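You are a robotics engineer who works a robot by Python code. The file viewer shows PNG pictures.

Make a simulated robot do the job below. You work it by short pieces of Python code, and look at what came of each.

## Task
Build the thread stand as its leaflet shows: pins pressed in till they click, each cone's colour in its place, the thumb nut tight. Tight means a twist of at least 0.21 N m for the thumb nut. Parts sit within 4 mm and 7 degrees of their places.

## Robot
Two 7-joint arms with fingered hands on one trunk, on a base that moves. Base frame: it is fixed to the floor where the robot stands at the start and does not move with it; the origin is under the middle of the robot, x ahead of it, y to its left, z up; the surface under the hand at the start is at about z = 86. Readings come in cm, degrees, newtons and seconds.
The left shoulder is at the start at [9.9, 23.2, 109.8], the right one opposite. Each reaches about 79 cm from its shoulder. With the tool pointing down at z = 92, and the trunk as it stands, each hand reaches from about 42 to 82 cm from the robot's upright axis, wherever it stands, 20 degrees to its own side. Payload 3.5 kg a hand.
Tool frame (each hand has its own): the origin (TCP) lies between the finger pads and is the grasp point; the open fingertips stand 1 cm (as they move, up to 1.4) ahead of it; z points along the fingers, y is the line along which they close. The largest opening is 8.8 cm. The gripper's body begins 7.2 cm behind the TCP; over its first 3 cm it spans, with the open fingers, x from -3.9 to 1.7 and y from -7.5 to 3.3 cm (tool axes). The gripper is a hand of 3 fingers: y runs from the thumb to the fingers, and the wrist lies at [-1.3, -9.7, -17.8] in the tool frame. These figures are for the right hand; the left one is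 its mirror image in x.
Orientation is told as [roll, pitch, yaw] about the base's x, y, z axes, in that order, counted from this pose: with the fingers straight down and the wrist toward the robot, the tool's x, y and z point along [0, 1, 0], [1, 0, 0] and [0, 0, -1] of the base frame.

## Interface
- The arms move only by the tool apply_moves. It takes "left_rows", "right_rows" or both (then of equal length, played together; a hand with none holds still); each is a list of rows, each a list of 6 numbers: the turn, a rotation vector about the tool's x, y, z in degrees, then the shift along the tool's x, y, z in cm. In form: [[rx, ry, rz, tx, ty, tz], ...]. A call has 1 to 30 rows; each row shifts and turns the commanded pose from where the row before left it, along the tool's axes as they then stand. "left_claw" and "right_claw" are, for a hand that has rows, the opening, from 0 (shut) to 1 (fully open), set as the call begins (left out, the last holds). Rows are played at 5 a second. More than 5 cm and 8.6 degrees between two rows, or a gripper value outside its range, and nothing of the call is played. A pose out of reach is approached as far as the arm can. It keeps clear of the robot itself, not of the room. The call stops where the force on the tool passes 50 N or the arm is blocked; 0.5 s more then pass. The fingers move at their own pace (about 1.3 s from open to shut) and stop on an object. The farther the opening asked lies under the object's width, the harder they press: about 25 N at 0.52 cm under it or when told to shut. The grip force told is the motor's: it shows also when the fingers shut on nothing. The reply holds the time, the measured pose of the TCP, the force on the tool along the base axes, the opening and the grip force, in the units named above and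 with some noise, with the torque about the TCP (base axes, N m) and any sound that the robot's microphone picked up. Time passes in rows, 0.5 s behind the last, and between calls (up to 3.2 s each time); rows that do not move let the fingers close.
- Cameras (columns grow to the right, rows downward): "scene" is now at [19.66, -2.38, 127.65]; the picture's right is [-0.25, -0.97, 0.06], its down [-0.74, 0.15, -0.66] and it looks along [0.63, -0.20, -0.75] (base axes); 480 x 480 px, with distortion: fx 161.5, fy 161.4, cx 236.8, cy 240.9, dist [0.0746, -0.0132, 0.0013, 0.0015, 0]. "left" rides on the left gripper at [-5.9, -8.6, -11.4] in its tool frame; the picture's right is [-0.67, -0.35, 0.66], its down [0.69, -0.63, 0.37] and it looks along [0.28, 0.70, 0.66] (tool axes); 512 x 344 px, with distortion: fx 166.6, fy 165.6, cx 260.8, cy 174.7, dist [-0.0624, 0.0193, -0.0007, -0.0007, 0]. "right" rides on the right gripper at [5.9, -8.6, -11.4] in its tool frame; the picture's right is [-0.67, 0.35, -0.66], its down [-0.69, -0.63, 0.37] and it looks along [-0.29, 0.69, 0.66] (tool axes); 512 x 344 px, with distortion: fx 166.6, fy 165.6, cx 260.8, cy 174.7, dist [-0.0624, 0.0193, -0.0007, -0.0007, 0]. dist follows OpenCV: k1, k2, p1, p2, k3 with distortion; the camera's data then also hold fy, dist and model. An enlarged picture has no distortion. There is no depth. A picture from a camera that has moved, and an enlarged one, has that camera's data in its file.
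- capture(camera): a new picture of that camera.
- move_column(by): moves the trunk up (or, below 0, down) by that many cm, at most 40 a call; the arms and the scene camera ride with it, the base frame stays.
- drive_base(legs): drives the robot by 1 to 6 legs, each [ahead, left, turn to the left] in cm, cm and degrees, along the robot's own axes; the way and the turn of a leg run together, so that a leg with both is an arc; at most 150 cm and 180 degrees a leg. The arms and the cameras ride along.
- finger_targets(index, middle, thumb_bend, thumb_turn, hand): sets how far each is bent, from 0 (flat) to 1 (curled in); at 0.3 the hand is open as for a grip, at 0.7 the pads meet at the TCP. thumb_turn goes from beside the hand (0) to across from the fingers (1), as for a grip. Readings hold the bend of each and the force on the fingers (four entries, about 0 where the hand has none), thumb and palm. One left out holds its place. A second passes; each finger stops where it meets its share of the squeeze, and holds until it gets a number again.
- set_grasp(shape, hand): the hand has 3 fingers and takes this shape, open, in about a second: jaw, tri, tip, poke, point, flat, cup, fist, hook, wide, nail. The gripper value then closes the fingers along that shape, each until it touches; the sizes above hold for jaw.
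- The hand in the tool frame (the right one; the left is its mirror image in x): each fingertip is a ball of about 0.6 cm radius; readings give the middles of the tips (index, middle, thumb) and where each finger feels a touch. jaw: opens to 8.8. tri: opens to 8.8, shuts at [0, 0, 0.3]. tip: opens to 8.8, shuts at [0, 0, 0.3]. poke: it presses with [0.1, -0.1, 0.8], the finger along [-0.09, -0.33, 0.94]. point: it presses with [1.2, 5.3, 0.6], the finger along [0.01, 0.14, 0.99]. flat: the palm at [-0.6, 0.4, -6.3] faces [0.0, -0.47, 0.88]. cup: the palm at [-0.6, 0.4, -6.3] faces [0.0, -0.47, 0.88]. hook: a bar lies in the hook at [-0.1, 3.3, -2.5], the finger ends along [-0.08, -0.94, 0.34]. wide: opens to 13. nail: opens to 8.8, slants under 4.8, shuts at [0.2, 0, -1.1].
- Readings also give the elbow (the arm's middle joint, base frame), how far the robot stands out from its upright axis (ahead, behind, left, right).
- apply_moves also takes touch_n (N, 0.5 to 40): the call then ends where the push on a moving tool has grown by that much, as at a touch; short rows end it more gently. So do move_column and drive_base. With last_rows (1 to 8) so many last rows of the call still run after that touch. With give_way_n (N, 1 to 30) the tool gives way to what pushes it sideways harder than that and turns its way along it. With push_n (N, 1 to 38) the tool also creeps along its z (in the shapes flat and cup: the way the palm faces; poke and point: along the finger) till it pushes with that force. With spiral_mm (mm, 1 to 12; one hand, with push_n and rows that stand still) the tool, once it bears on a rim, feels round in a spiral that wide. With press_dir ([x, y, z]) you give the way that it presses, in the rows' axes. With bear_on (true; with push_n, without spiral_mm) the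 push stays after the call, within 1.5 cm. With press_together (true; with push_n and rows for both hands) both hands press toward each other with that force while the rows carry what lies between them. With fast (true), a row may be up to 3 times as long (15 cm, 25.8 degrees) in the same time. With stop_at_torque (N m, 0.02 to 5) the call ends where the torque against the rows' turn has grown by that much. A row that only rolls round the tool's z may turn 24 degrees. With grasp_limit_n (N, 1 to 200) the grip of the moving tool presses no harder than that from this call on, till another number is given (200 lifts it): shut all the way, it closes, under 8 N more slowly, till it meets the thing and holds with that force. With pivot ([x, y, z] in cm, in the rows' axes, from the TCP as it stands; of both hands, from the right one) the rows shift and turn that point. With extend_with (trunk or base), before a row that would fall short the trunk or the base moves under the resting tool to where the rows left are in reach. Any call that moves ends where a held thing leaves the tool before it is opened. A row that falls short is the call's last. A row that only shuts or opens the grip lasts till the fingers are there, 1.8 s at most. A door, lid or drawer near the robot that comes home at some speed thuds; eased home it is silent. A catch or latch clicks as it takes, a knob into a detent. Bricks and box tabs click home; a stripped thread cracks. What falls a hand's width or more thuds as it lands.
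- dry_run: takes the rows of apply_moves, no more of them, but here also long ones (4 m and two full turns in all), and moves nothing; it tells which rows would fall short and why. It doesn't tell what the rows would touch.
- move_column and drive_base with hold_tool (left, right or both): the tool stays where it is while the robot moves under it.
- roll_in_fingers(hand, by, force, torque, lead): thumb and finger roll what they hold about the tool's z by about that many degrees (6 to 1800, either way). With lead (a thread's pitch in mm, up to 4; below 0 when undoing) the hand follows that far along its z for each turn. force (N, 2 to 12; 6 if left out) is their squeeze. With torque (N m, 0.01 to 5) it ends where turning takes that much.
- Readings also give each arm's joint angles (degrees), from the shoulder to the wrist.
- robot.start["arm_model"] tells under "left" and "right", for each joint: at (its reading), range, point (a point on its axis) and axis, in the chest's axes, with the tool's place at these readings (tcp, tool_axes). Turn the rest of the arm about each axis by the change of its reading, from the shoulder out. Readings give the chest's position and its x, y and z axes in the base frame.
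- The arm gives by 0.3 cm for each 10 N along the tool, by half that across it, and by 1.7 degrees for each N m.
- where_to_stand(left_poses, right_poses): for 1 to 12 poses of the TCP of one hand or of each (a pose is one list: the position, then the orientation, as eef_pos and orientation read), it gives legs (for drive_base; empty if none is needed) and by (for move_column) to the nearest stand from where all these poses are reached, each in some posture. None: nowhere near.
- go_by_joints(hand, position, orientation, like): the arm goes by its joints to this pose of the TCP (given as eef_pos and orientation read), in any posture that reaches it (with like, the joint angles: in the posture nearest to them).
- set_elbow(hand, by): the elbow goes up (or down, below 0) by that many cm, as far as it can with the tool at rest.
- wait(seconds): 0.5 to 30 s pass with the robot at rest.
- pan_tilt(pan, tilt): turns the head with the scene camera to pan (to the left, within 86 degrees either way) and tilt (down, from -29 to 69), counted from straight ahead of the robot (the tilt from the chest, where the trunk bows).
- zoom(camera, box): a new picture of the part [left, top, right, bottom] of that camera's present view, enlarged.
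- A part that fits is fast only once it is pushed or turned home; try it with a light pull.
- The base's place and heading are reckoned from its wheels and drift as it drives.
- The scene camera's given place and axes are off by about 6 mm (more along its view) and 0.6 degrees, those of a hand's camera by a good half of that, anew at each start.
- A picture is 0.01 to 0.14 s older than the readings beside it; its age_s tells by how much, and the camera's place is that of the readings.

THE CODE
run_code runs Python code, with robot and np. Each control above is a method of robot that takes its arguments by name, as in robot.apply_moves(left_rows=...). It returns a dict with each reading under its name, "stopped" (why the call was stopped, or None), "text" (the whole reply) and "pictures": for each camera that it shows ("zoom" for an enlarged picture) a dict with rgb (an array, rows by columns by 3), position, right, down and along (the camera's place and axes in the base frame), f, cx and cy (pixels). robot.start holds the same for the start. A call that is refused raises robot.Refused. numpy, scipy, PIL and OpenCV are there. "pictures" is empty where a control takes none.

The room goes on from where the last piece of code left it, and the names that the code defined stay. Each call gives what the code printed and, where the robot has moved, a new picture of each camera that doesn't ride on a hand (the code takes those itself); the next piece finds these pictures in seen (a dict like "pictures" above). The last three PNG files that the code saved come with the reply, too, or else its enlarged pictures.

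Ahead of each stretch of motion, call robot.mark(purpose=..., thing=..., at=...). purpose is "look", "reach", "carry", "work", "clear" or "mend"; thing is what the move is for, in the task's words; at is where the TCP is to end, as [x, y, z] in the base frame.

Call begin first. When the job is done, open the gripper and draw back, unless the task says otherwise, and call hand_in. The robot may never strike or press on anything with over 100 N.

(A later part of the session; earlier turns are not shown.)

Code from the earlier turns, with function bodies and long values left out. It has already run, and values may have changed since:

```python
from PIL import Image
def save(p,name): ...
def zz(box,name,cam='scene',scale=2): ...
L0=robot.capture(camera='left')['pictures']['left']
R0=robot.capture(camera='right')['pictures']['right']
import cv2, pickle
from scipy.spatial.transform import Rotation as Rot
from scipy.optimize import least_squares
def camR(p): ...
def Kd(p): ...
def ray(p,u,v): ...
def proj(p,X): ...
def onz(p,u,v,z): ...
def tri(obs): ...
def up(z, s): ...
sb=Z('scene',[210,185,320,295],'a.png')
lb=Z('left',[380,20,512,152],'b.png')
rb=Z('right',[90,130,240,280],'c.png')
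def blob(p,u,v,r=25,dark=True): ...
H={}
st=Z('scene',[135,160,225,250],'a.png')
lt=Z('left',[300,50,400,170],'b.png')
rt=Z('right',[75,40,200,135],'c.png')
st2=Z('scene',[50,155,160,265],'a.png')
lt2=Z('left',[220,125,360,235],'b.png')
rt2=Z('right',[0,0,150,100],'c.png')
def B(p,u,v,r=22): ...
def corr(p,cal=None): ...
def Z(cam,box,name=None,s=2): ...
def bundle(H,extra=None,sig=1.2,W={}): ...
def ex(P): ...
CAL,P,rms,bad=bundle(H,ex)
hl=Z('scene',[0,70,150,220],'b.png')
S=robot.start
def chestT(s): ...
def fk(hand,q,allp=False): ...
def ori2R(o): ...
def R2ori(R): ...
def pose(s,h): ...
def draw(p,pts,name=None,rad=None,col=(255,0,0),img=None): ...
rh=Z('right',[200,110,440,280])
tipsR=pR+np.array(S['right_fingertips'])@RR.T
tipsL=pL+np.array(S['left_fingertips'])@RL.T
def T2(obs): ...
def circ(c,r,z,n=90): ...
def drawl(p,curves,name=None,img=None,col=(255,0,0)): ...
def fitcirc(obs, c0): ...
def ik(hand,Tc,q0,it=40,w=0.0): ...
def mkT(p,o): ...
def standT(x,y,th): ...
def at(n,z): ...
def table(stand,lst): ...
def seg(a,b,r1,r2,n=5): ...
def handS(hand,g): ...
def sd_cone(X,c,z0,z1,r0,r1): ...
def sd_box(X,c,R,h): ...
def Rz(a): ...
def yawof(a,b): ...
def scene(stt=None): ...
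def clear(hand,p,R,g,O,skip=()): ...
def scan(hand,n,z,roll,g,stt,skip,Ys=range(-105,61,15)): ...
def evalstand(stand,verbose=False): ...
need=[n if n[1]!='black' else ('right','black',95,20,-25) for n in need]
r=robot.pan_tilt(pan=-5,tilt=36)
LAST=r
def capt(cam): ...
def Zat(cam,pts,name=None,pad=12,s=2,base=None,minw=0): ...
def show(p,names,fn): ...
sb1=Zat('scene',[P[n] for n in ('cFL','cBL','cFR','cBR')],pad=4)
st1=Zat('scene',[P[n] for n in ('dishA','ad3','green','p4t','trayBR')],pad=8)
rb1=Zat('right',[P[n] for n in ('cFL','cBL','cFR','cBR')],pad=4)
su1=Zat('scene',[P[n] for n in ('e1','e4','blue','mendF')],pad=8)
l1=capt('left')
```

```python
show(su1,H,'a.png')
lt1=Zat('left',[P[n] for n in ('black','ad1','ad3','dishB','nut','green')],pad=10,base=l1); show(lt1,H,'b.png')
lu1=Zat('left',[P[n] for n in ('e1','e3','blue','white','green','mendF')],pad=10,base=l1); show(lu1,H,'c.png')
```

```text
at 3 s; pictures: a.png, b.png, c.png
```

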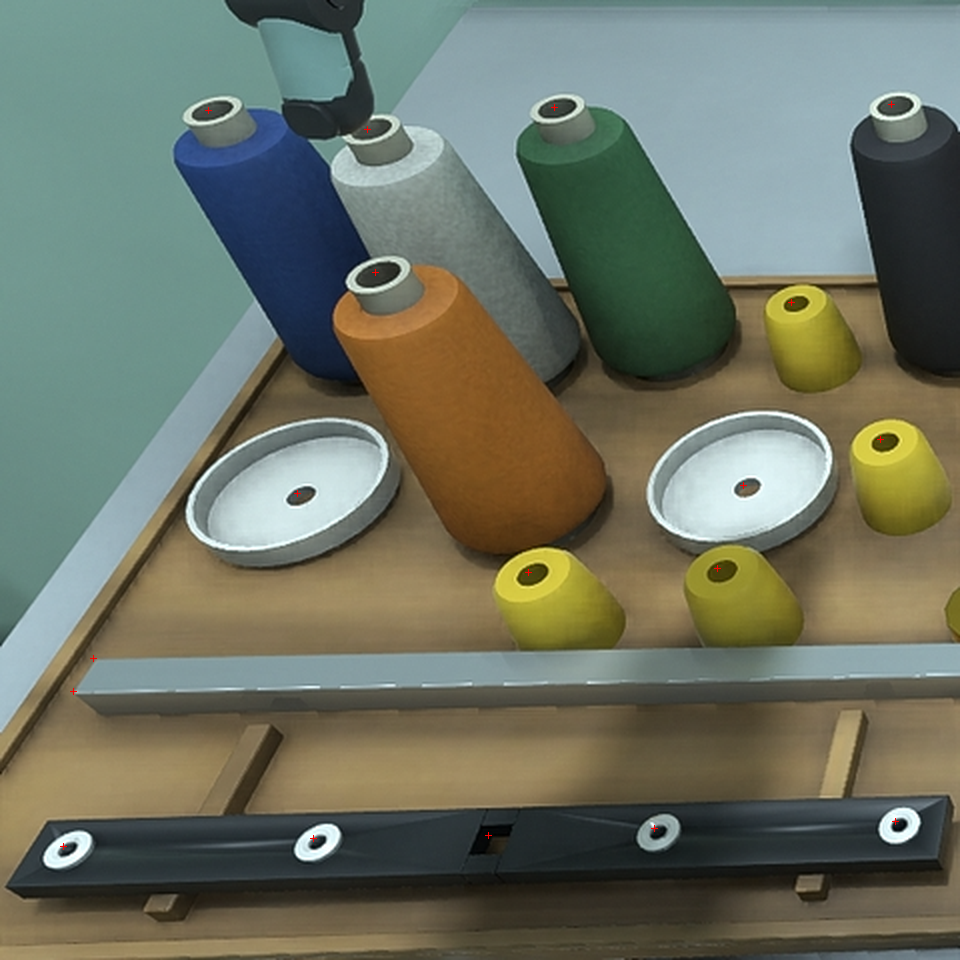

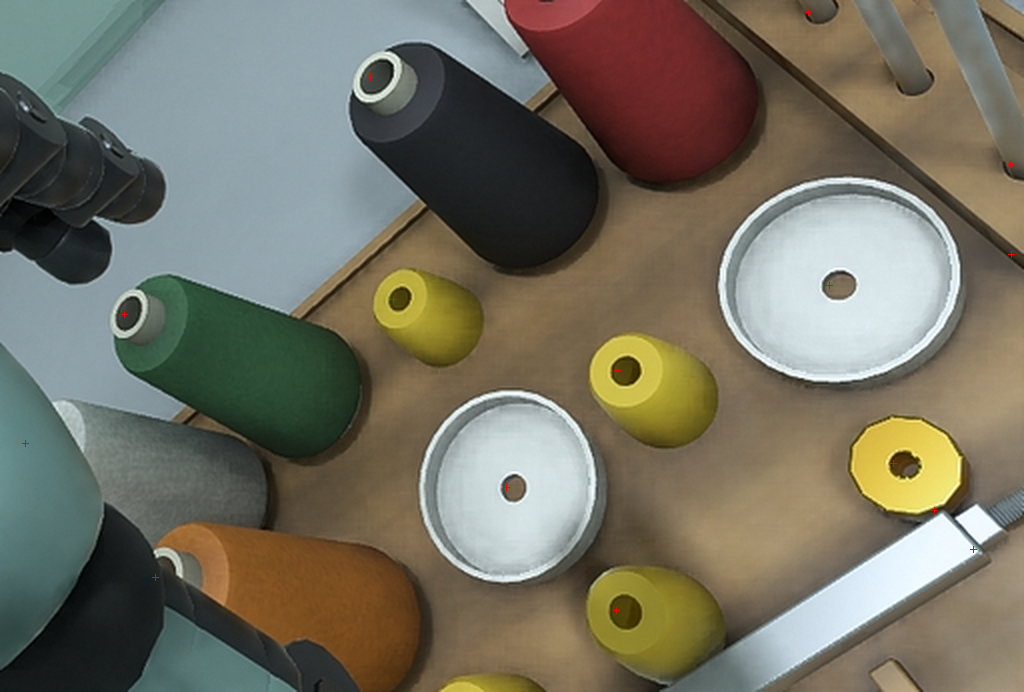

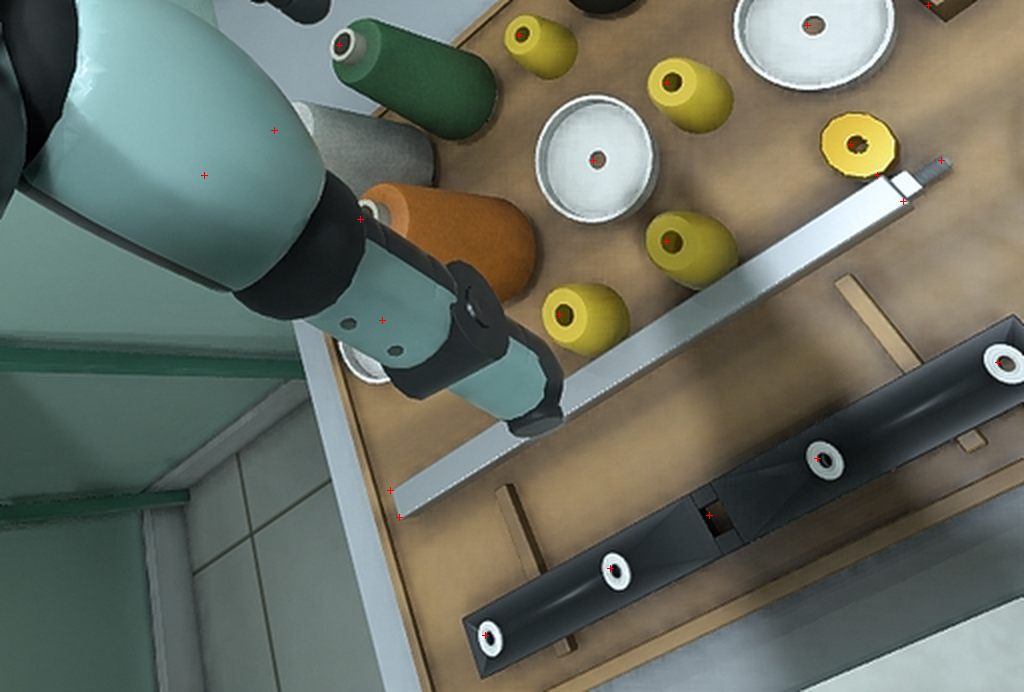

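```python
for p in (sb,st,st2,lb,lt,lt2,rb,rt,rt2): p['stand']=0
def add(n,*o): H.setdefault(n,[]).append(o if len(o)==3 else o[0])
for n,a,b in [('h1',(143,435),(385,128)),('h2',(330,452),(501,252)),('h3',(594,476),(651,412)),('h4',(788,494),(751,518))]:
    add(n,B(sb1,*a)); 
    add(n,(rb1,*b))
for n,a,b in [('cFL',(36,544),(139,117)),('cBL',(64,324),(467,24)),('cFR',(934,631),(699,674)),('cBR',(848,392),(876,483)),('sock',(484,417),(586,320))]: add(n,sb1,*a); add(n,rb1,*b)
for n,u,v in [('dishA',742,882),('dishB',626,620),('dishC',277,602),('ad1',330,405),('ad2',425,554),('ad3',251,692),('ad4',48,696)]: add(n,B(st1,u,v,24))
for n,u,v in [('nut',533,729),('black',437,192),('red',612,213),('green',75,195),('p1t',744,302),('p2t',752,218),('p3t',758,143),('p4t',765,77),('mshF',523,803),('mshB',526,769),('trayBR',887,370),('blkFR',832,653),('blkFL',724,654),('p1b',779,609)]: add(n,st1,u,v)
for n,u,v in [('blue',212,111),('orange',379,274),('white',373,129),('e1',67,849),('e2',317,843),('e3',658,832),('e4',899,825),('barc',492,839),('mendF',76,693),('mendB',96,660)]: add(n,su1,u,v)
add('dishD',B(su1,300,495))
for n,u,v,rr in [('dishB',839,285,28),('dishC',513,488,24),('ad1',399,298,18),('ad2',626,371,22),('ad3',625,611,24)]: add(n,B(lt1,u,v,rr))
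for n,u,v in [('nut',905,464),('black',376,77),('green',129,314),('mshB',943,512),('mshF',984,552)]: add(n,lt1,u,v)
for n,u,v in [('ad4',564,315),('e1',489,638),('e2',616,571),('e3',825,460),('e4',1006,364),('barc',716,517),('mendB',393,492),('mendF',402,518)]: add(n,lu1,u,v)
def vid(p): return (p['cam'],)+tuple(np.round(p['position'],2))+tuple(np.round(p['along'],4))
from scipy.sparse import lil_matrix
def bundle(H,extra=None,sig=1.2,W={},verbose=True):
    names=[n for n in H if len({vid(o[0]) for o in H[n]})>1]; X0=np.array([P[n] if n in P else tri(H[n])[0] for n in names])
    cams=['scene','left','right']; views=[]; obs=[]
    for i,n in enumerate(names):
        for p,u,v in H[n]:
            o,w=ray(p,u,v); R=camR(p); U,S_,Vt=np.linalg.svd(R); R=U@Vt; wc=np.linalg.solve(camR(p).T,w)
            if vid(p) not in views: views.append(vid(p))
            obs.append((i,cams.index(p['cam']),np.array(p['position']),R,wc[:2]/wc[2],p['f']/W.get(n,sig),views.index(vid(p)),p.get('stand',1)==0))
    I,C,O,RR_,UV,F,V,ST=[np.array([o[k] for o in obs]) for k in range(8)]; nv=len(views); n0=21+6*nv
    def res(x):
        c=x[:18].reshape(3,6); s0=x[18:21]; vv=x[21:n0].reshape(-1,6); X=x[n0:].reshape(-1,3)
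        Xi=X[I].copy(); Xi[ST]=Xi[ST]@Rz(s0[2]).T+[s0[0],s0[1],0]
        cc=c[C]+vv[V]; dR=Rot.from_rotvec(np.radians(cc[:,3:])).as_matrix()
        Y=np.einsum('nij,nj->ni',RR_,Xi-O)-cc[:,:3]; Y=np.einsum('nji,nj->ni',dR,Y)
        r=[((Y[:,:2]/Y[:,2:]-UV)*F[:,None]).ravel()]
        r+=[c[0]/[.4,.4,.7,.45,.45,.45],c[1]/[.22,.22,.35,.25,.25,.25],c[2]/[.22,.22,.35,.25,.25,.25],s0/[.5,.5,.5],(vv/[.04,.04,.04,.06,.06,.06]).ravel()]
        if extra: r.append(np.array(extra(dict(zip(names,X)))))
        return np.concatenate(r)
    s=least_squares(res,np.r_[np.concatenate([CAL[c] for c in cams]),np.zeros(3+6*nv),X0.ravel()],loss='soft_l1',f_scale=2)
    rr=res(s.x)[:2*len(obs)].reshape(-1,2)
    bad=[(names[I[k]],cams[C[k]],int(V[k]),rr[k].round(1)) for k in range(len(obs)) if np.abs(rr[k]).max()>2.2]
    cov=np.linalg.inv(s.jac.T@s.jac); sd=np.sqrt(np.diag(cov))
    if verbose: print('rms',np.sqrt((rr**2).mean()).round(2),'stand',s.x[18:21],'bad',bad,'\ncal',s.x[:18].reshape(3,6),'\nsd',sd[:18].reshape(3,6),sd[n0:n0+3],'\nviews',np.abs(s.x[21:n0].reshape(-1,6)).max(0))
    return dict(zip(cams,s.x[:18].reshape(3,6))),dict(zip(names,s.x[n0:].reshape(-1,3)))
Pold=dict(P)
CAL,Pn=bundle(H,ex); P.update(Pn)
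for k,v in Pn.items(): print(k,v,v-Pold[k])
```

```text
rms 0.49 stand [0.24 0.01 0.08] bad [('cBR', 'scene', 3, array([-2.9,  0.7]))] 
cal [[ 0.05 -0.02 -0.23 -0.52  0.07 -0.08]
 [ 0.05 -0.04  0.18 -0.04 -0.37  0.15]
 [-0.01  0.01 -0.2   0.02  0.07 -0.04]] 
sd [[0.16 0.19 0.23 0.12 0.15 0.14]
 [0.17 0.17 0.26 0.14 0.14 0.14]
 [0.19 0.17 0.25 0.14 0.14 0.14]] [0.27 0.18 0.45] 
views [0.01 0.   0.01 0.02 0.02 0.01]
h1 [ 59.54 -12.37  87.52] [-0.28 -0.1  -0.03]
h2 [ 56.33 -18.96  87.52] [-0.29 -0.09 -0.02]
h3 [ 51.88 -28.11  87.51] [-0.31 -0.09 -0.03]
h4 [ 48.67 -34.71  87.51] [-0.31 -0.09 -0.03]
cFL [56.1  -6.68 87.5 ] [-0.28 -0.08 -0.02]
cBL [ 66.12 -11.55  87.5 ] [-0.27 -0.1  -0.03]
cFR [ 42.1  -35.49  87.51] [-0.31 -0.08 -0.03]
cBR [ 52.05 -40.43  87.53] [-0.35 -0.14 -0.01]
sock [ 54.05 -23.53  90.54] [-0.3  -0.1  -0.06]
dishA [56.84  0.46 86.45] [-0.26 -0.09 -0.03]
dishB [68.78  1.69 86.45] [-0.26 -0.11 -0.03]
dishC [73.68 13.29 86.44] [-0.23 -0.11 -0.03]
dishD [78.74 29.21 86.45] [-0.22 -0.1  -0.03]
ad1 [80.3  10.07 89.4 ] [-0.24 -0.12 -0.02]
ad2 [71.32  7.64 89.4 ] [-0.25 -0.11 -0.02]
ad3 [66.96 13.59 89.4 ] [-0.24 -0.1  -0.02]
ad4 [68.92 19.61 89.4 ] [-0.22 -0.1  -0.03]
nut [63.99  5.52 87.63] [-0.27 -0.11  0.  ]
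black [79.69  4.17 97.78] [-0.21 -0.11 -0.03]
red [76.69 -1.24 97.76] [-0.25 -0.12 -0.03]
green [83.33 15.68 97.77] [-0.19 -0.11 -0.03]
white [83.95 21.79 97.77] [-0.17 -0.13 -0.03]
blue [86.97 27.21 97.77] [-0.19 -0.1  -0.03]
orange [75.29 20.85 97.78] [-0.19 -0.1  -0.03]
p1t [ 65.87  -3.39 101.32] [-0.26 -0.11 -0.02]
p2t [ 69.74  -4.62 101.31] [-0.26 -0.12 -0.02]
p3t [ 73.59  -5.85 101.33] [-0.26 -0.11 -0.02]
p4t [ 77.44  -7.08 101.3 ] [-0.27 -0.12 -0.02]
p1b [66.01 -3.37 88.13] [-0.26 -0.1  -0.03]
p2b [69.96 -4.61 88.15] [-0.26 -0.11 -0.03]
p3b [73.86 -5.82 88.12] [-0.26 -0.12 -0.03]
p4b [77.79 -7.09 88.11] [-0.25 -0.12 -0.04]
e1 [63.76 33.12 87.83] [-0.22 -0.08 -0.02]
e2 [61.51 26.12 87.83] [-0.25 -0.09 -0.02]
e3 [58.43 16.4  87.83] [-0.24 -0.09 -0.02]
e4 [56.21  9.43 87.82] [-0.24 -0.09 -0.02]
barc [60.01 21.25 87.63] [-0.24 -0.1  -0.01]
mtip [61.31  4.17 86.71] [-0.25 -0.09 -0.03]
mshF [61.32  6.39 87.48] [-0.25 -0.1  -0.04]
mshB [62.58  6.06 87.5 ] [-0.22 -0.08 -0.04]
mendF [70.35 34.33 87.49] [-0.17 -0.06 -0.04]
mendB [71.6  33.99 87.5 ] [-0.18 -0.06 -0.04]
trayBR [ 79.02 -11.44  86.35] [-0.27 -0.13 -0.04]
blkFR [63.35 -4.48 88.33] [-0.27 -0.11 -0.03]
blkFL [64.61 -1.05 88.16] [-0.26 -0.11 -0.01]
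at 3 s; pictures: none, as the robot has not moved
```

```python
from scipy.spatial.transform import Slerp
def cur(h): return pose(LAST,h)
def rel(p0,R0_,p1,R1_): return list(np.degrees(Rot.from_matrix(R0_.T@R1_).as_rotvec()))+list(R0_.T@(p1-p0))
def asR(o): return ori2R(o) if np.ndim(o)==1 else np.array(o)
def plan(h,wps,v=3.6,w=7.0,acc=0.9,rad=3.0,start=None,n=None,vend=0.25):
    """wps: (pos,ori[,corner radius[,speed cap on the way to it]]) -> list of poses, rounded corners and eased ends"""
    p0,R0_=start or cur(h); ps=[p0]+[np.array(x[0],float) for x in wps]; Rs=[R0_]+[asR(x[1]) for x in wps]
    rads=[0]+[x[2] if len(x)>2 and x[2] is not None else rad for x in wps]; caps=[x[3] if len(x)>3 else v for x in wps]
    k=len(wps); ang=[np.degrees(Rot.from_matrix(Rs[i].T@Rs[i+1]).magnitude()) for i in range(k)]
    L=np.array([max(np.linalg.norm(ps[i+1]-ps[i]),ang[i]*v/w*0.5,1e-3) for i in range(k)]); s=np.r_[0,np.cumsum(L)]
    sl=Slerp(s,Rot.from_matrix(Rs)); ps=np.array(ps)
    lin=lambda u:np.array([np.interp(u,s,ps[:,j]) for j in range(3)]).T
    U=np.linspace(0,s[-1],600); X=lin(U); Q=sl(np.clip(U,0,s[-1])).as_quat()
    for i in range(1,k):
        r_=min(rads[i],L[i-1]*(0.5 if i>1 else 0.95),L[i]*(0.5 if i<k-1 else 0.95))
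        m=np.where(np.abs(U-s[i])<r_)[0]
        if len(m)==0: continue
        t=((U[m]-s[i]+r_)/(2*r_))[:,None]; a,b,c=lin(s[i]-r_),ps[i],lin(s[i]+r_)
        X[m]=(1-t)**2*a+2*t*(1-t)*b+t**2*c
        Rb=Rot.from_matrix(Rs[i]); ra=(Rb.inv()*sl(s[i]-r_)).as_rotvec(); rc=(Rb.inv()*sl(s[i]+r_)).as_rotvec()
        Q[m]=(Rb*Rot.from_rotvec((1-t)**2*ra+t**2*rc)).as_quat()
    RQ=Rot.from_quat(Q); dx=np.linalg.norm(np.diff(X,axis=0),axis=1); da=np.degrees((RQ[:-1].inv()*RQ[1:]).magnitude())
    ds=np.maximum(np.hypot(dx,da*v/w),1e-9); vm=np.array([caps[min(np.searchsorted(s,u,side='right')-1,k-1)] for u in U],float)
    tn=np.diff(X,axis=0)/ds[:,None]; kap=np.linalg.norm(np.diff(tn,axis=0),axis=1)/ds[1:]; vm[1:-1]=np.minimum(vm[1:-1],np.maximum(np.sqrt(acc*1.3/np.maximum(kap,1e-6)),0.5))
    vm[0]=min(vm[0],0.5);vm[-1]=min(vm[-1],vend)
    for i in range(1,len(U)): vm[i]=min(vm[i],np.sqrt(vm[i-1]**2+2*acc*ds[i-1]))
    for i in range(len(U)-2,-1,-1): vm[i]=min(vm[i],np.sqrt(vm[i+1]**2+2*acc*ds[i]))
    t=np.r_[0,np.cumsum(ds/((vm[1:]+vm[:-1])/2))]; N=max(int(np.ceil(t[-1])),n or 1); tt=np.linspace(0,t[-1],N+1)[1:]
    sq=Slerp(t,RQ)
    return [(p0,R0_)]+[(np.array([np.interp(x,t,X[:,j]) for j in range(3)]),sq(min(x,t[-1])).as_matrix()) for x in tt]
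def rows(ps): return [[round(float(x),4) for x in rel(*ps[i],*ps[i+1])] for i in range(len(ps)-1)]
def chk(h,ps,g,skip=(),stt=None):
    O=scene(stt); c=[(clear(h,p,R,g,O,skip),i) for i,(p,R) in enumerate(ps)]; return min(c)
def brief(r,hs=('left','right')):
    for h in hs:
        print(h[0].upper(),np.array(r[h+'_eef_pos']),np.array(r[h+'_orientation']),'F',r[h+'_force'],'M',r[h+'_moment'],'gap',r[h+'_finger_gap'],'gf',r[h+'_finger_force'],'ff',r[h+'_finger forces'],'q',np.round(r[h+'_joint angles']).astype(int))
    known=('clock','left_','right_','trunk','robot x','stands','chest','head')
    print('t',r['clock'],'chest z',r['chest position'][2],'stopped:',r['stopped'],[l for l in r['text'].split('\n') if not l.startswith(known) or 'touch' in l or 'mean' in l])
def run(left=None,right=None,**kw):
    global LAST
    a={}; 
    if left is not None: a['left_rows']=rows(left) if isinstance(left[0],tuple) else list(left)
    if right is not None: a['right_rows']=rows(right) if isinstance(right[0],tuple) else list(right)
    n=max(len(x) for x in a.values())
    for k in a: a[k]=a[k]+[[0]*6]*(n-len(a[k]))
    r=robot.apply_moves(**a,**kw); LAST=r; brief(r,[k[:-5] for k in a]); return r
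def dry(left=None,right=None):
    a={}
    if left is not None: a['left_rows']=rows(left)
    if right is not None: a['right_rows']=rows(right)
    n=max(len(x) for x in a.values())
    for k in a: a[k]=a[k]+[[0]*6]*(n-len(a[k]))
    print(n,robot.dry_run(**a)['text'])
def tcp_for(X,o,off): return np.array(X,float)-asR(o)@np.array(off,float)
o=[0,0,-65]; g=tcp_for(at('p1t',98.7),o,[-.2,.1,0])
pr=plan('right',[(g+[0,0,5.5],o)])
pl=plan('left',[([72,33,108],[-20,0,15])])
print(len(pr),len(pl),chk('right',pr,8.8),chk('left',pl,8.8))
dry(pl,pr)
for n in ('p1t','p2t','p3t','p4t','h1','h4'):
  for y in (-65,-40):
    o=[0,0,y]; q,e=ik('right',np.linalg.inv(chestT(LAST))@mkT(at(n,101),o),LAST['right_joint angles'],w=.3); print(n,y,q.round(),round(e,2))
```

```text
17 13 ((3.2, 'p2', 0), 16) ((12.0, 'orange', 0), 7)
16 every row is in reach
left fingertips at the last pose, as now bent (base frame): [[76.8, 33.9, 108.1], [76.6, 35.1, 107.5], [67.1, 31.8, 108.0]]
right fingertips at the last pose, as now bent (base frame): [[68.4, -7.3, 104.2], [67.1, -7.9, 104.1], [63.7, 1.5, 104.3]]
p1t -65 [ 132.   23. -100.   75. -125.  118.  -97.] 0.01
p1t -40 [ 130.   31.  -95.   88. -128.  104. -106.] 0.01
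p2t -65 [ 130.   19. -101.   63. -125.  116. -105.] 0.01
p2t -40 [ 128.   29.  -96.   78. -128.  100. -111.] 0.01
p3t -65 [ 128.   13. -103.   46. -125.  114. -114.] 0.01
p3t -40 [ 126.   25.  -97.   65. -126.   97. -118.] 0.01
p4t -65 [ 124.    1. -110.   17. -118.  110. -128.] 0.72
p4t -40 [ 124.   19.  -97.   48. -124.   94. -127.] 0.01
h1 -65 [ 132.   44.  -99.  103. -128.  118.  -90.] 0.01
h1 -40 [ 128.   52.  -94.  112. -132.  105. -103.] 0.01
h4 -65 [ 119.   92.  -92.  128. -144.  117. -112.] 0.0
h4 -40 [ 105.  101.  -77.  131. -135.   97. -128.] 0.0
at 3 s; pictures: scene
```

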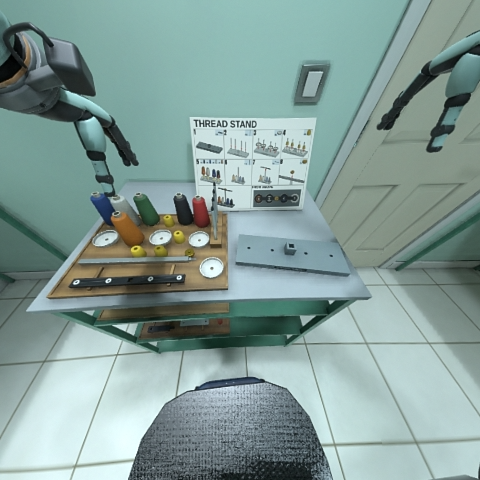

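```python
robot.mark(purpose='reach',thing='pin',at=list(g))
r=run(left=pl,right=pr,right_claw=0.26)
print(pr[-1][0],pl[-1][0],r['right_fingertips'])
r2=capt('right'); s2=capt('scene')
Image.fromarray(r2['rgb']).resize((1024,688),Image.LANCZOS).save('a.png')
rp2=Zat('right',[P[n] for n in ('p1t','p4t','p1b','p4b','red','black')],pad=14,base=r2); show(rp2,H,'b.png')
sp2=Zat('scene',[P['p1t']+[0,0,12],P['p1b'],P['red']],pad=10,base=s2); show(sp2,H,'c.png')
```

```text
L [ 71.99  33.09 108.07] [-20.1   0.1  15.1] F [0.9, -0.4, -0.3] M [0.01, 0.0, 0.01] gap 8.77 gf 0.1 ff [0.1, 0.0, 0.1, 0.0, 0.0, 0.0] q [ 87 110 -56 114 111 -78  92]
R [ 65.9   -2.91 104.23] [ -0.1   0.2 -64.9] F [-0.4, 0.4, 0.2] M [0.02, 0.01, 0.01] gap 2.33 gf 0.0 ff [0.0, 0.0, 0.0, 0.0, 0.1, 0.1] q [ 132   24  -92   73 -136  130 -107]
t 7.3 chest z 108.14 stopped: None ["left joints allow a turn about the tool's z of: [70.0, -60.0]", "right joints allow a turn about the tool's z of: [30.0, -90.0]"]
[ 66.01  -3.22 104.2 ] [ 72.  33. 108.] [[0.47, 1.82, 0.33], [-0.97, 1.7, 0.38], [0.01, -1.81, 0.2]]
at 7 s; pictures: scene, a.png, b.png, c.png
```

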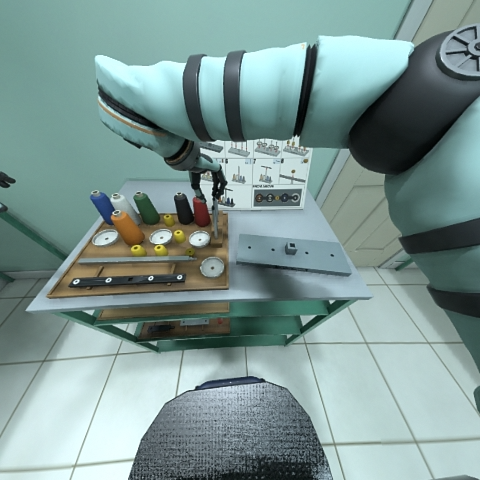

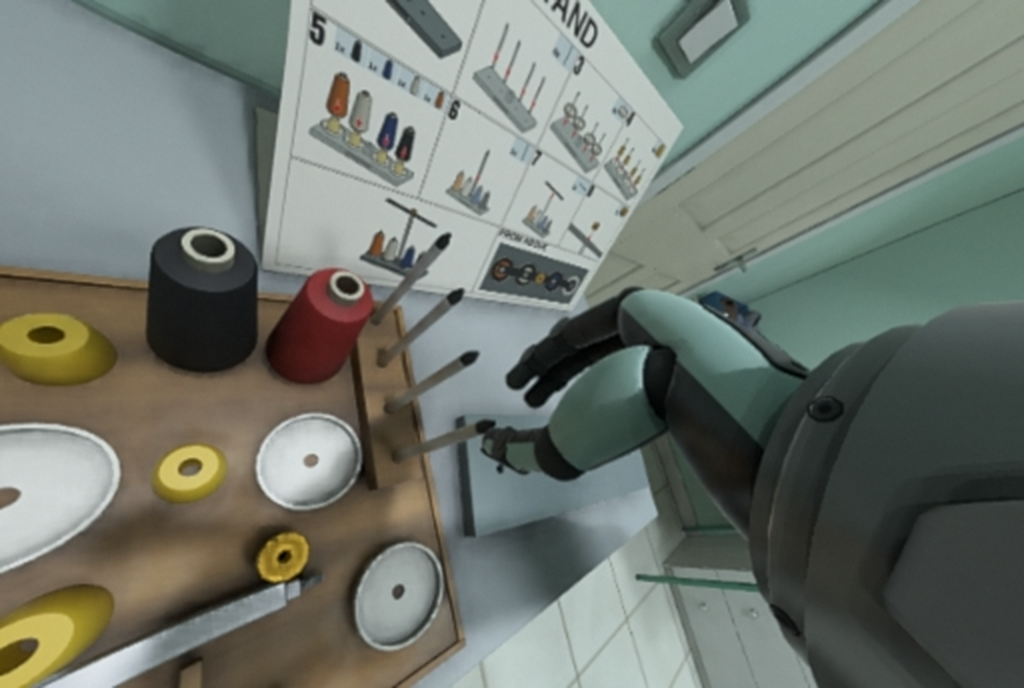

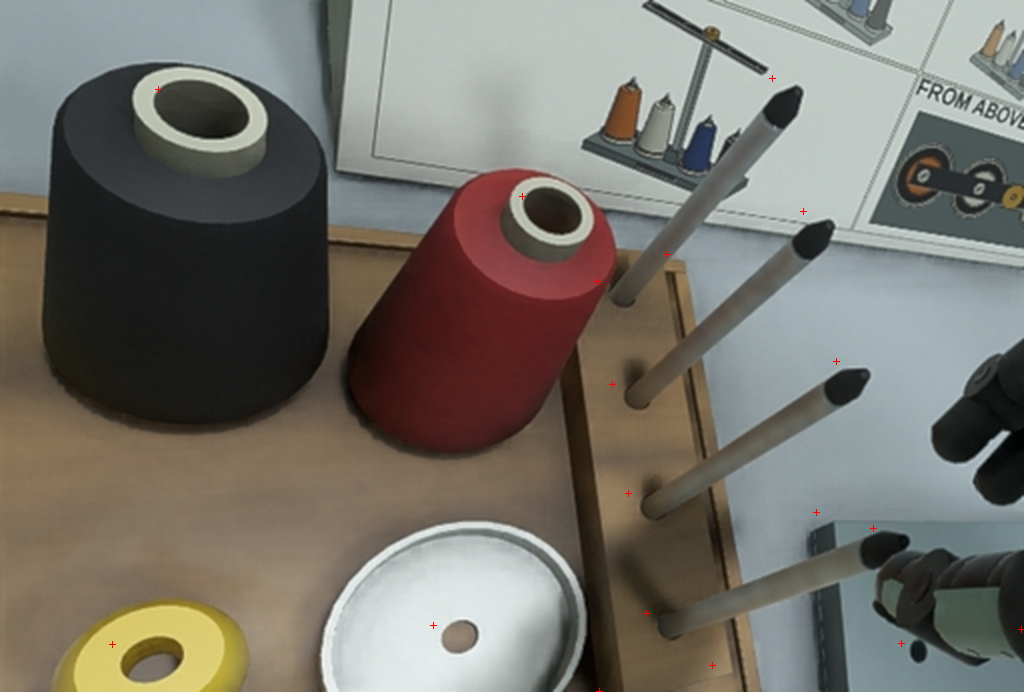

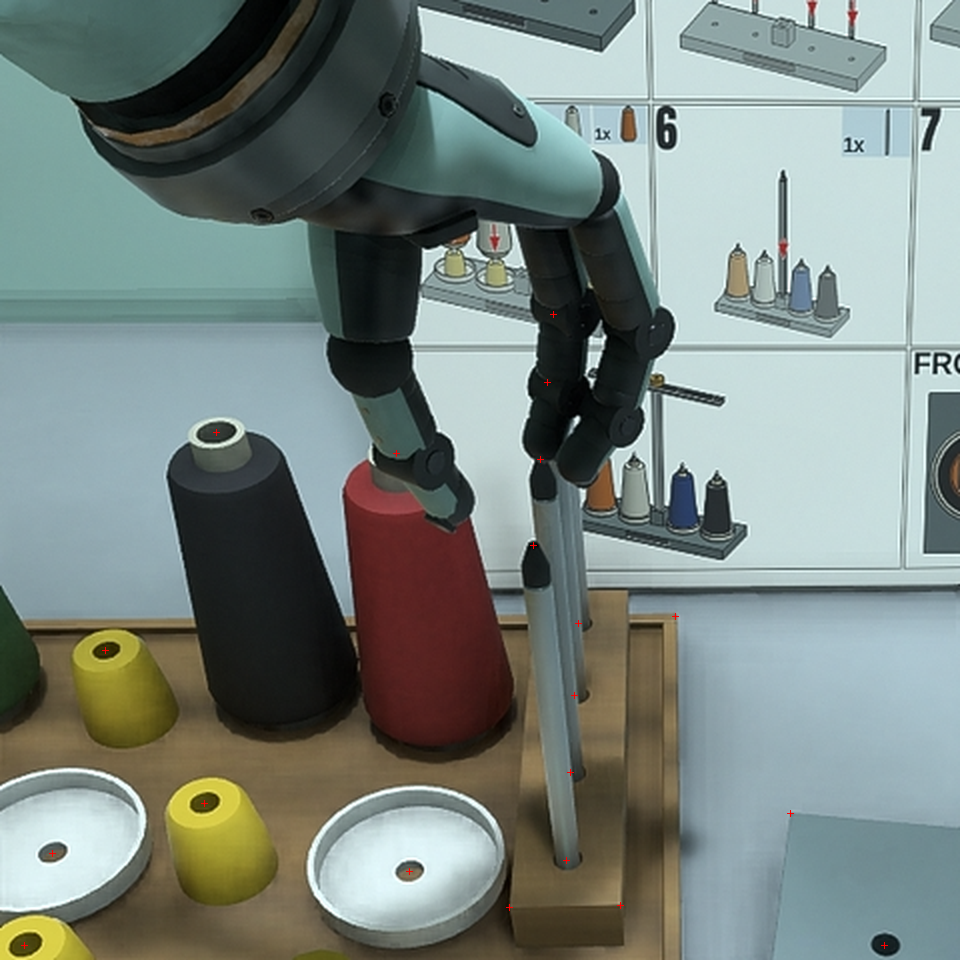

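```python
print(rp2['position'],r2['position'],r2['age_s'])
pp,RRr=cur('right'); print(pp+RRr@np.array([5.9,-8.6,-11.4]))
for n,u,v in [('black',200,107),('red',552,211),('p1t',905,541),('p2t',867,375),('p3t',829,224),('p4t',798,89),('p1b',670,625),('p2b',652,506),('p3b',637,396),('p4b',623,295),('ad2',151,659),('cBL',833,521),('h1',918,651),('trayBR',685,261)]: add(n,rp2,u,v)
add('dishB',B(rp2,460,636,30))
Pold=dict(P); CAL,Pn=bundle(H,ex); P.update(Pn)
for k in ('p1t','p4t','h1','h4','blue','dishA'): print(k,P[k],P[k]-Pold[k])
pL,RL=pose(S,'left');draw(hl,tipsL,'a.png',0.6); draw(rh,tipsR,'b.png',0.6)
tp=pp+np.array(LAST['right_fingertips'])@RRr.T
_=draw(sp2,tp,'c.png',0.6)
```

```text
[ 67.54   7.34 115.64] [ 67.54   7.34 115.64] 0.025
[ 67.63   7.35 115.65]
rms 0.53 stand [ 0.06 -0.04  0.09] bad [('cBR', 'scene', 3, array([-3. ,  0.8])), ('mshF', 'scene', 0, array([-2.3, -1. ]))] 
cal [[ 0.07 -0.18 -0.2  -0.51  0.07 -0.05]
 [ 0.16 -0.12 -0.1  -0.03 -0.37  0.16]
 [-0.19 -0.06 -0.35  0.06 -0.04  0.03]] 
sd [[0.15 0.17 0.22 0.11 0.11 0.12]
 [0.16 0.15 0.18 0.12 0.11 0.12]
 [0.15 0.12 0.18 0.11 0.1  0.11]] [0.11 0.1  0.21] 
views [0.02 0.01 0.01 0.02 0.01 0.02]
p1t [ 65.49  -3.38 101.8 ] [-0.39  0.01  0.48]
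p4t [ 76.92  -7.01 101.77] [-0.52  0.07  0.47]
h1 [ 59.23 -12.2   88.23] [-0.31  0.17  0.71]
h4 [ 48.52 -34.18  88.22] [-0.15  0.53  0.71]
blue [86.27 26.77 98.33] [-0.69 -0.45  0.55]
dishA [56.56  0.43 87.21] [-0.28 -0.03  0.76]
at 7 s; pictures: a.png, b.png, c.png
```

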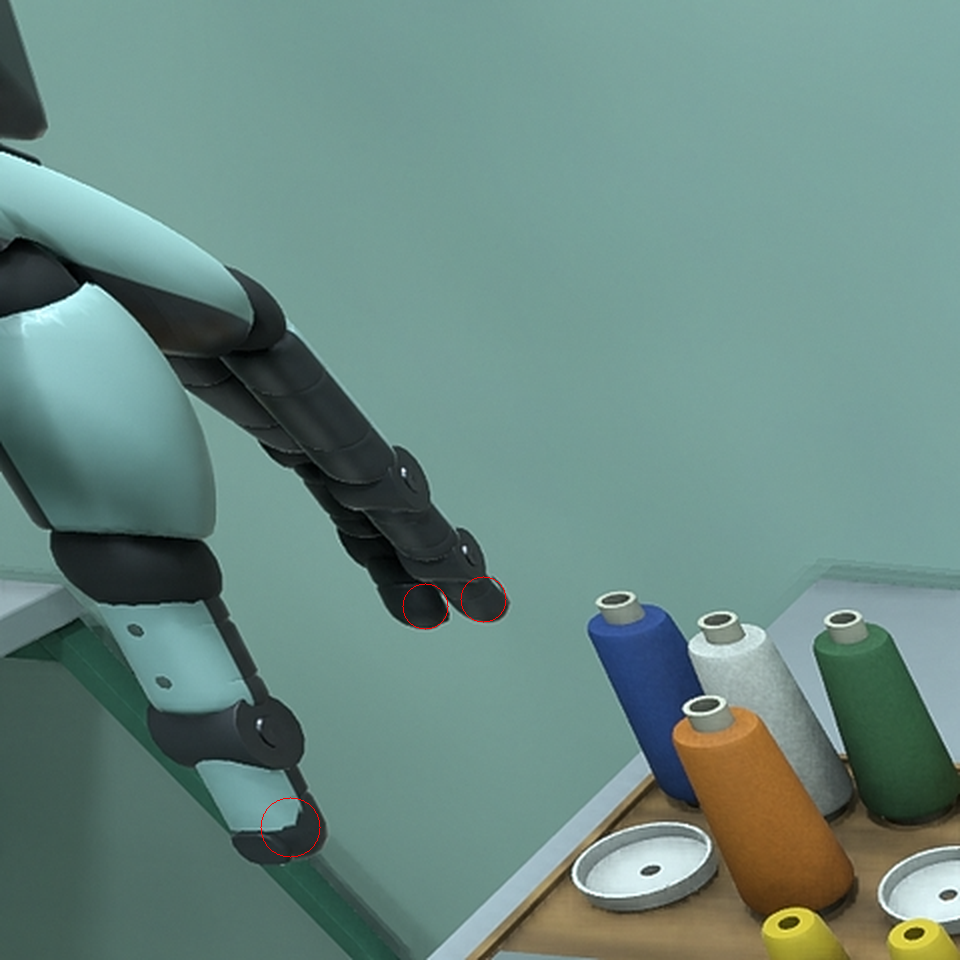

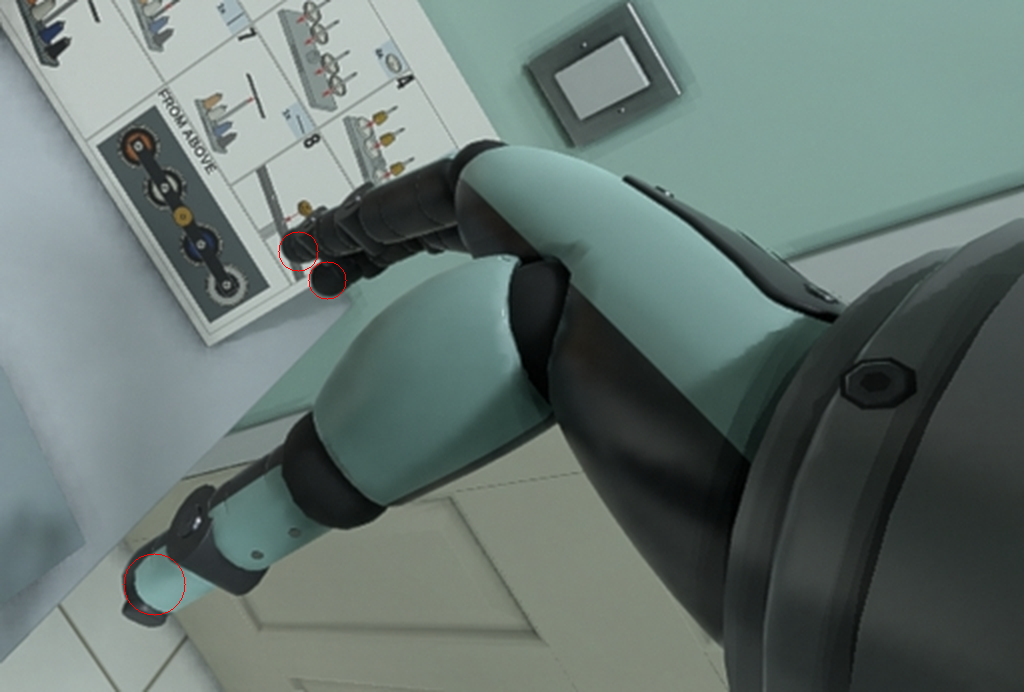

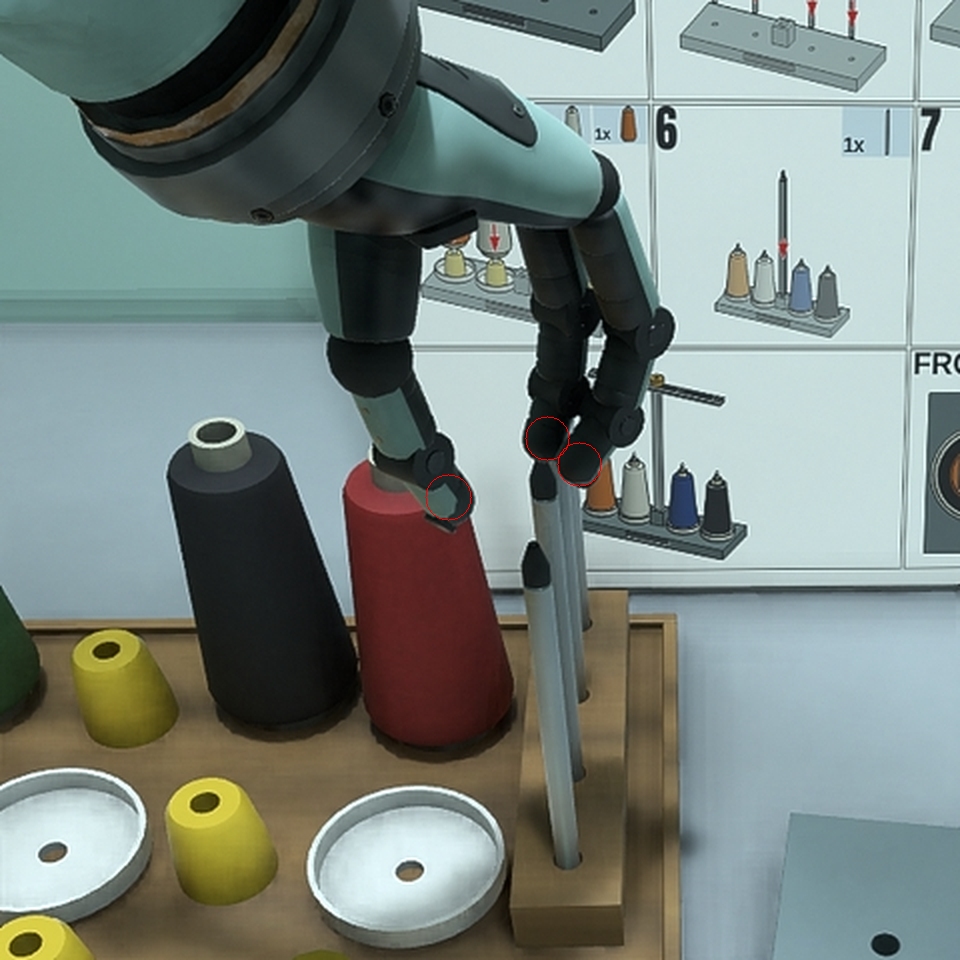

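```python
def camT(p):
    R=camR(p); U,_,Vt=np.linalg.svd(R); T=np.eye(4); T[:3,:3]=(U@Vt).T; T[:3,3]=p['position']; return T
for i in range(3):
    c=capt('right'); print(c['position'],np.round(c['along'],4),np.round(c['right'],4))
print(np.round(r2['along'],4))
np.set_printoptions(precision=4)
for s_,p_,h in [(S,R0,'right'),(LAST,r2,'right'),(S,L0,'left')]:
    print(np.linalg.inv(mkT(*pose(s_,h)))@camT(p_))
np.set_printoptions(precision=2)
d=robot.dry_run(right_rows=[[0,0,0,0,0,0]]); print(d.keys(), d['text'])
```

```text
[ 67.54   7.34 115.64] [ 0.03 -0.75 -0.66] [-0.46 -0.6   0.66]
[ 67.54   7.34 115.64] [ 0.03 -0.75 -0.66] [-0.46 -0.6   0.66]
[ 67.54   7.34 115.64] [ 0.03 -0.75 -0.66] [-0.46 -0.6   0.66]
[ 0.03 -0.75 -0.66]
[[ -0.6689  -0.6868  -0.2844   5.9452]
 [  0.3485  -0.6277   0.6961  -8.6007]
 [ -0.6566   0.3665   0.6592 -11.5297]
 [  0.       0.       0.       1.    ]]
[[ -0.6699  -0.6856  -0.2849   5.8133]
 [  0.3489  -0.6295   0.6943  -8.6262]
 [ -0.6554   0.3657   0.6609 -11.3901]
 [  0.       0.       0.       1.    ]]
[[ -0.6694   0.6862   0.2848  -5.7948]
 [ -0.3484  -0.6285   0.6954  -8.5498]
 [  0.6561   0.3663   0.6598 -11.295 ]
 [  0.       0.       0.       1.    ]]
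dict_keys(['stopped', 'text', 'every row is in reach', 'right fingertips at the last pose, as now bent (base frame)', 'pictures']) every row is in reach
right fingertips at the last pose, as now bent (base frame): [[67.0, -4.4, 104.1], [65.7, -4.9, 104.1], [65.1, -1.4, 104.2]]
at 7 s; pictures: scene
```

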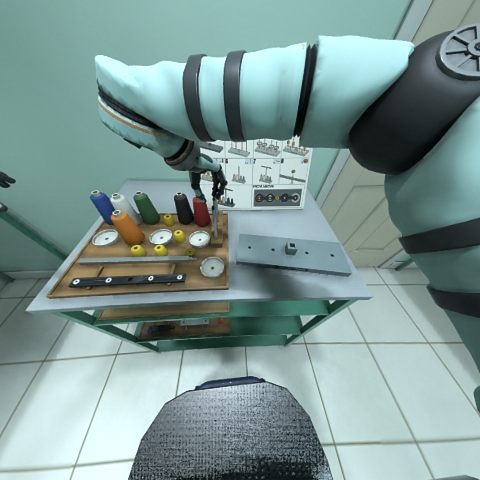

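```python
Rc=np.array([[-0.6694,-0.6862,-0.2847],[0.3486,-0.6286,0.6953],[-0.6560,0.3662,0.6600]]); U,_,Vt=np.linalg.svd(Rc); Rc=U@Vt
TC={'right':mkT([5.87,-8.6,-11.4],Rc)}
Mx=np.diag([-1,1,1.]); Rl=Mx@Rc@Mx; TC['left']=mkT([-5.87,-8.6,-11.4],Rl); print(Rl)
POSELOG=[]
def poseof(p): T=camT(p)@np.linalg.inv(TC[p['cam']]); return T[:3,3],T[:3,:3]
def cur(h):
    p,R=poseof(capt(h)); pm,Rm=pose(LAST,h); POSELOG.append((h,LAST['clock'],R.T@(pm-p),np.degrees(Rot.from_matrix(R.T@Rm).as_rotvec()))); return p,R
print(cur('right')[0],cur('left')[0],POSELOG)
o=[0,0,-65]; g=tcp_for(at('p1t',P['p1t'][2]-2.7),o,[-.2,.1,0])
ps=plan('right',[(g+[0,0,3.9],o,1.0),(g,o)],v=2.0); print(len(ps),chk('right',ps,2.4,['p1']))
robot.mark(purpose='reach',thing='pin',at=list(g))
r=run(right=ps)
print(g,cur('right')[0])
r=run(right=[[0]*6],right_claw=0)
print(r['text'])
r2=capt('right'); s2=capt('scene')
a=Zat('right',[g+[0,0,3],P['p1b'],g+[2,0,0]],'a.png',pad=14,base=r2)
b=Zat('scene',[g+[0,0,6],P['p1b']],'b.png',pad=8,base=s2)
```

```text
[[-0.67  0.69  0.28]
 [-0.35 -0.63  0.7 ]
 [ 0.66  0.37  0.66]]
[ 65.83  -2.9  104.21] [ 72.08  33.18 107.91] [('right', 7.3, array([ 0.06,  0.04, -0.02]), array([-0.07, -0.02, -0.04])), ('left', 7.3, array([-0.11, -0.11, -0.12]), array([-0.29,  0.07,  0.11]))]
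6 ((0.9, 'p2', 5), 4)
R [65.59 -3.29 99.28] [  0.1  -0.2 -64.9] F [-0.8, 0.1, 0.2] M [0.01, -0.01, 0.01] gap 2.33 gf 0.0 ff [0.1, 0.1, 0.0, 0.1, 0.0, 0.0] q [ 126   24  -92   78 -138  126  -99]
t 8.7 chest z 108.14 stopped: None ["right joints allow a turn about the tool's z of: [40.0, -100.0]"]
[65.63 -3.21 99.1 ] [65.51 -3.5  99.14]
R [65.6  -3.3  99.26] [  0.1  -0.2 -64.9] F [-0.2, -0.4, -0.9] M [0.01, 0.06, -0.01] gap 0.14 gf 25.4 ff [1.3, 9.3, 0.1, 0.0, 15.9, 0.0] q [ 126   24  -92   78 -138  126  -99]
t 10.2 chest z 108.14 stopped: None ['left_mean force: [-0.07, 0.16, -0.08]', 'right_mean force: [-0.14, -0.09, 0.15]', 'right_touch: [[0.01, 0.41, -1.02], [-0.59, 0.5, 0.43], [-0.02, -0.23, 0.18]]', "right joints allow a turn about the tool's z of: [40.0, -100.0]"]
clock: 10.2
left_eef_pos: [72.02, 33.11, 108.05]
left_orientation: [-20.1, 0.2, 15.1]
left_force: [-0.1, -0.4, -0.2]
left_mean force: [-0.07, 0.16, -0.08]
left_moment: [-0.01, 0.0, -0.03]
left_finger_gap: 8.77
left_finger_force: 0.1
left_shape: jaw
left_bend: [0.3, 0.3, 0.3, 0.97]
left_finger forces: [0.0, 0.0, 0.1, 0.0, 0.0, 0.0]
left_fingertips: [[-0.49, 4.9, 0.18], [0.88, 4.96, 0.31], [0.01, -4.97, 0.12]]
left_joint angles: [87.3, 110.5, -55.5, 113.9, 111.4, -78.0, 92.2]
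left_elbow: [38.57, 55.47, 118.66]
right_eef_pos: [65.6, -3.3, 99.26]
right_orientation: [0.1, -0.2, -64.9]
right_force: [-0.2, -0.4, -0.9]
right_mean force: [-0.14, -0.09, 0.15]
right_moment: [0.01, 0.06, -0.01]
right_finger_gap: 0.14
right_finger_force: 25.4
right_shape: jaw
right_bend: [0.72, 0.69, 0.68, 1.0]
right_finger forces: [1.3, 9.3, 0.1, 0.0, 15.9, 0.0]
right_fingertips: [[0.45, -0.18, 0.22], [-0.93, 0.73, 0.32], [0.04, -0.46, 0.09]]
right_touch: [[0.01, 0.41, -1.02], [-0.59, 0.5, 0.43], [-0.02, -0.23, 0.18]]
right_joint angles: [126.3, 23.7, -92.1, 78.2, -137.6, 126.1, -98.9]
right_elbow: [43.75, -18.61, 121.59]
right joints allow a turn about the tool's z of: [40.0, -100.0]
trunk travel left (down, up): [-16.4, 29.0]
robot x, y, heading: [12.54, 9.41, -15.3]
stands out: [58.1, 25.0, 59.4, 29.7]
chest position: [16.44, 8.1, 108.14]
chest axes: [[0.9392, -0.2584, -0.2262], [0.2649, 0.9643, -0.0018], [0.2186, -0.0582, 0.9741]]
head pan, tilt: [-4.9, 36.0]
at 10 s; pictures: scene, a.png, b.png
```

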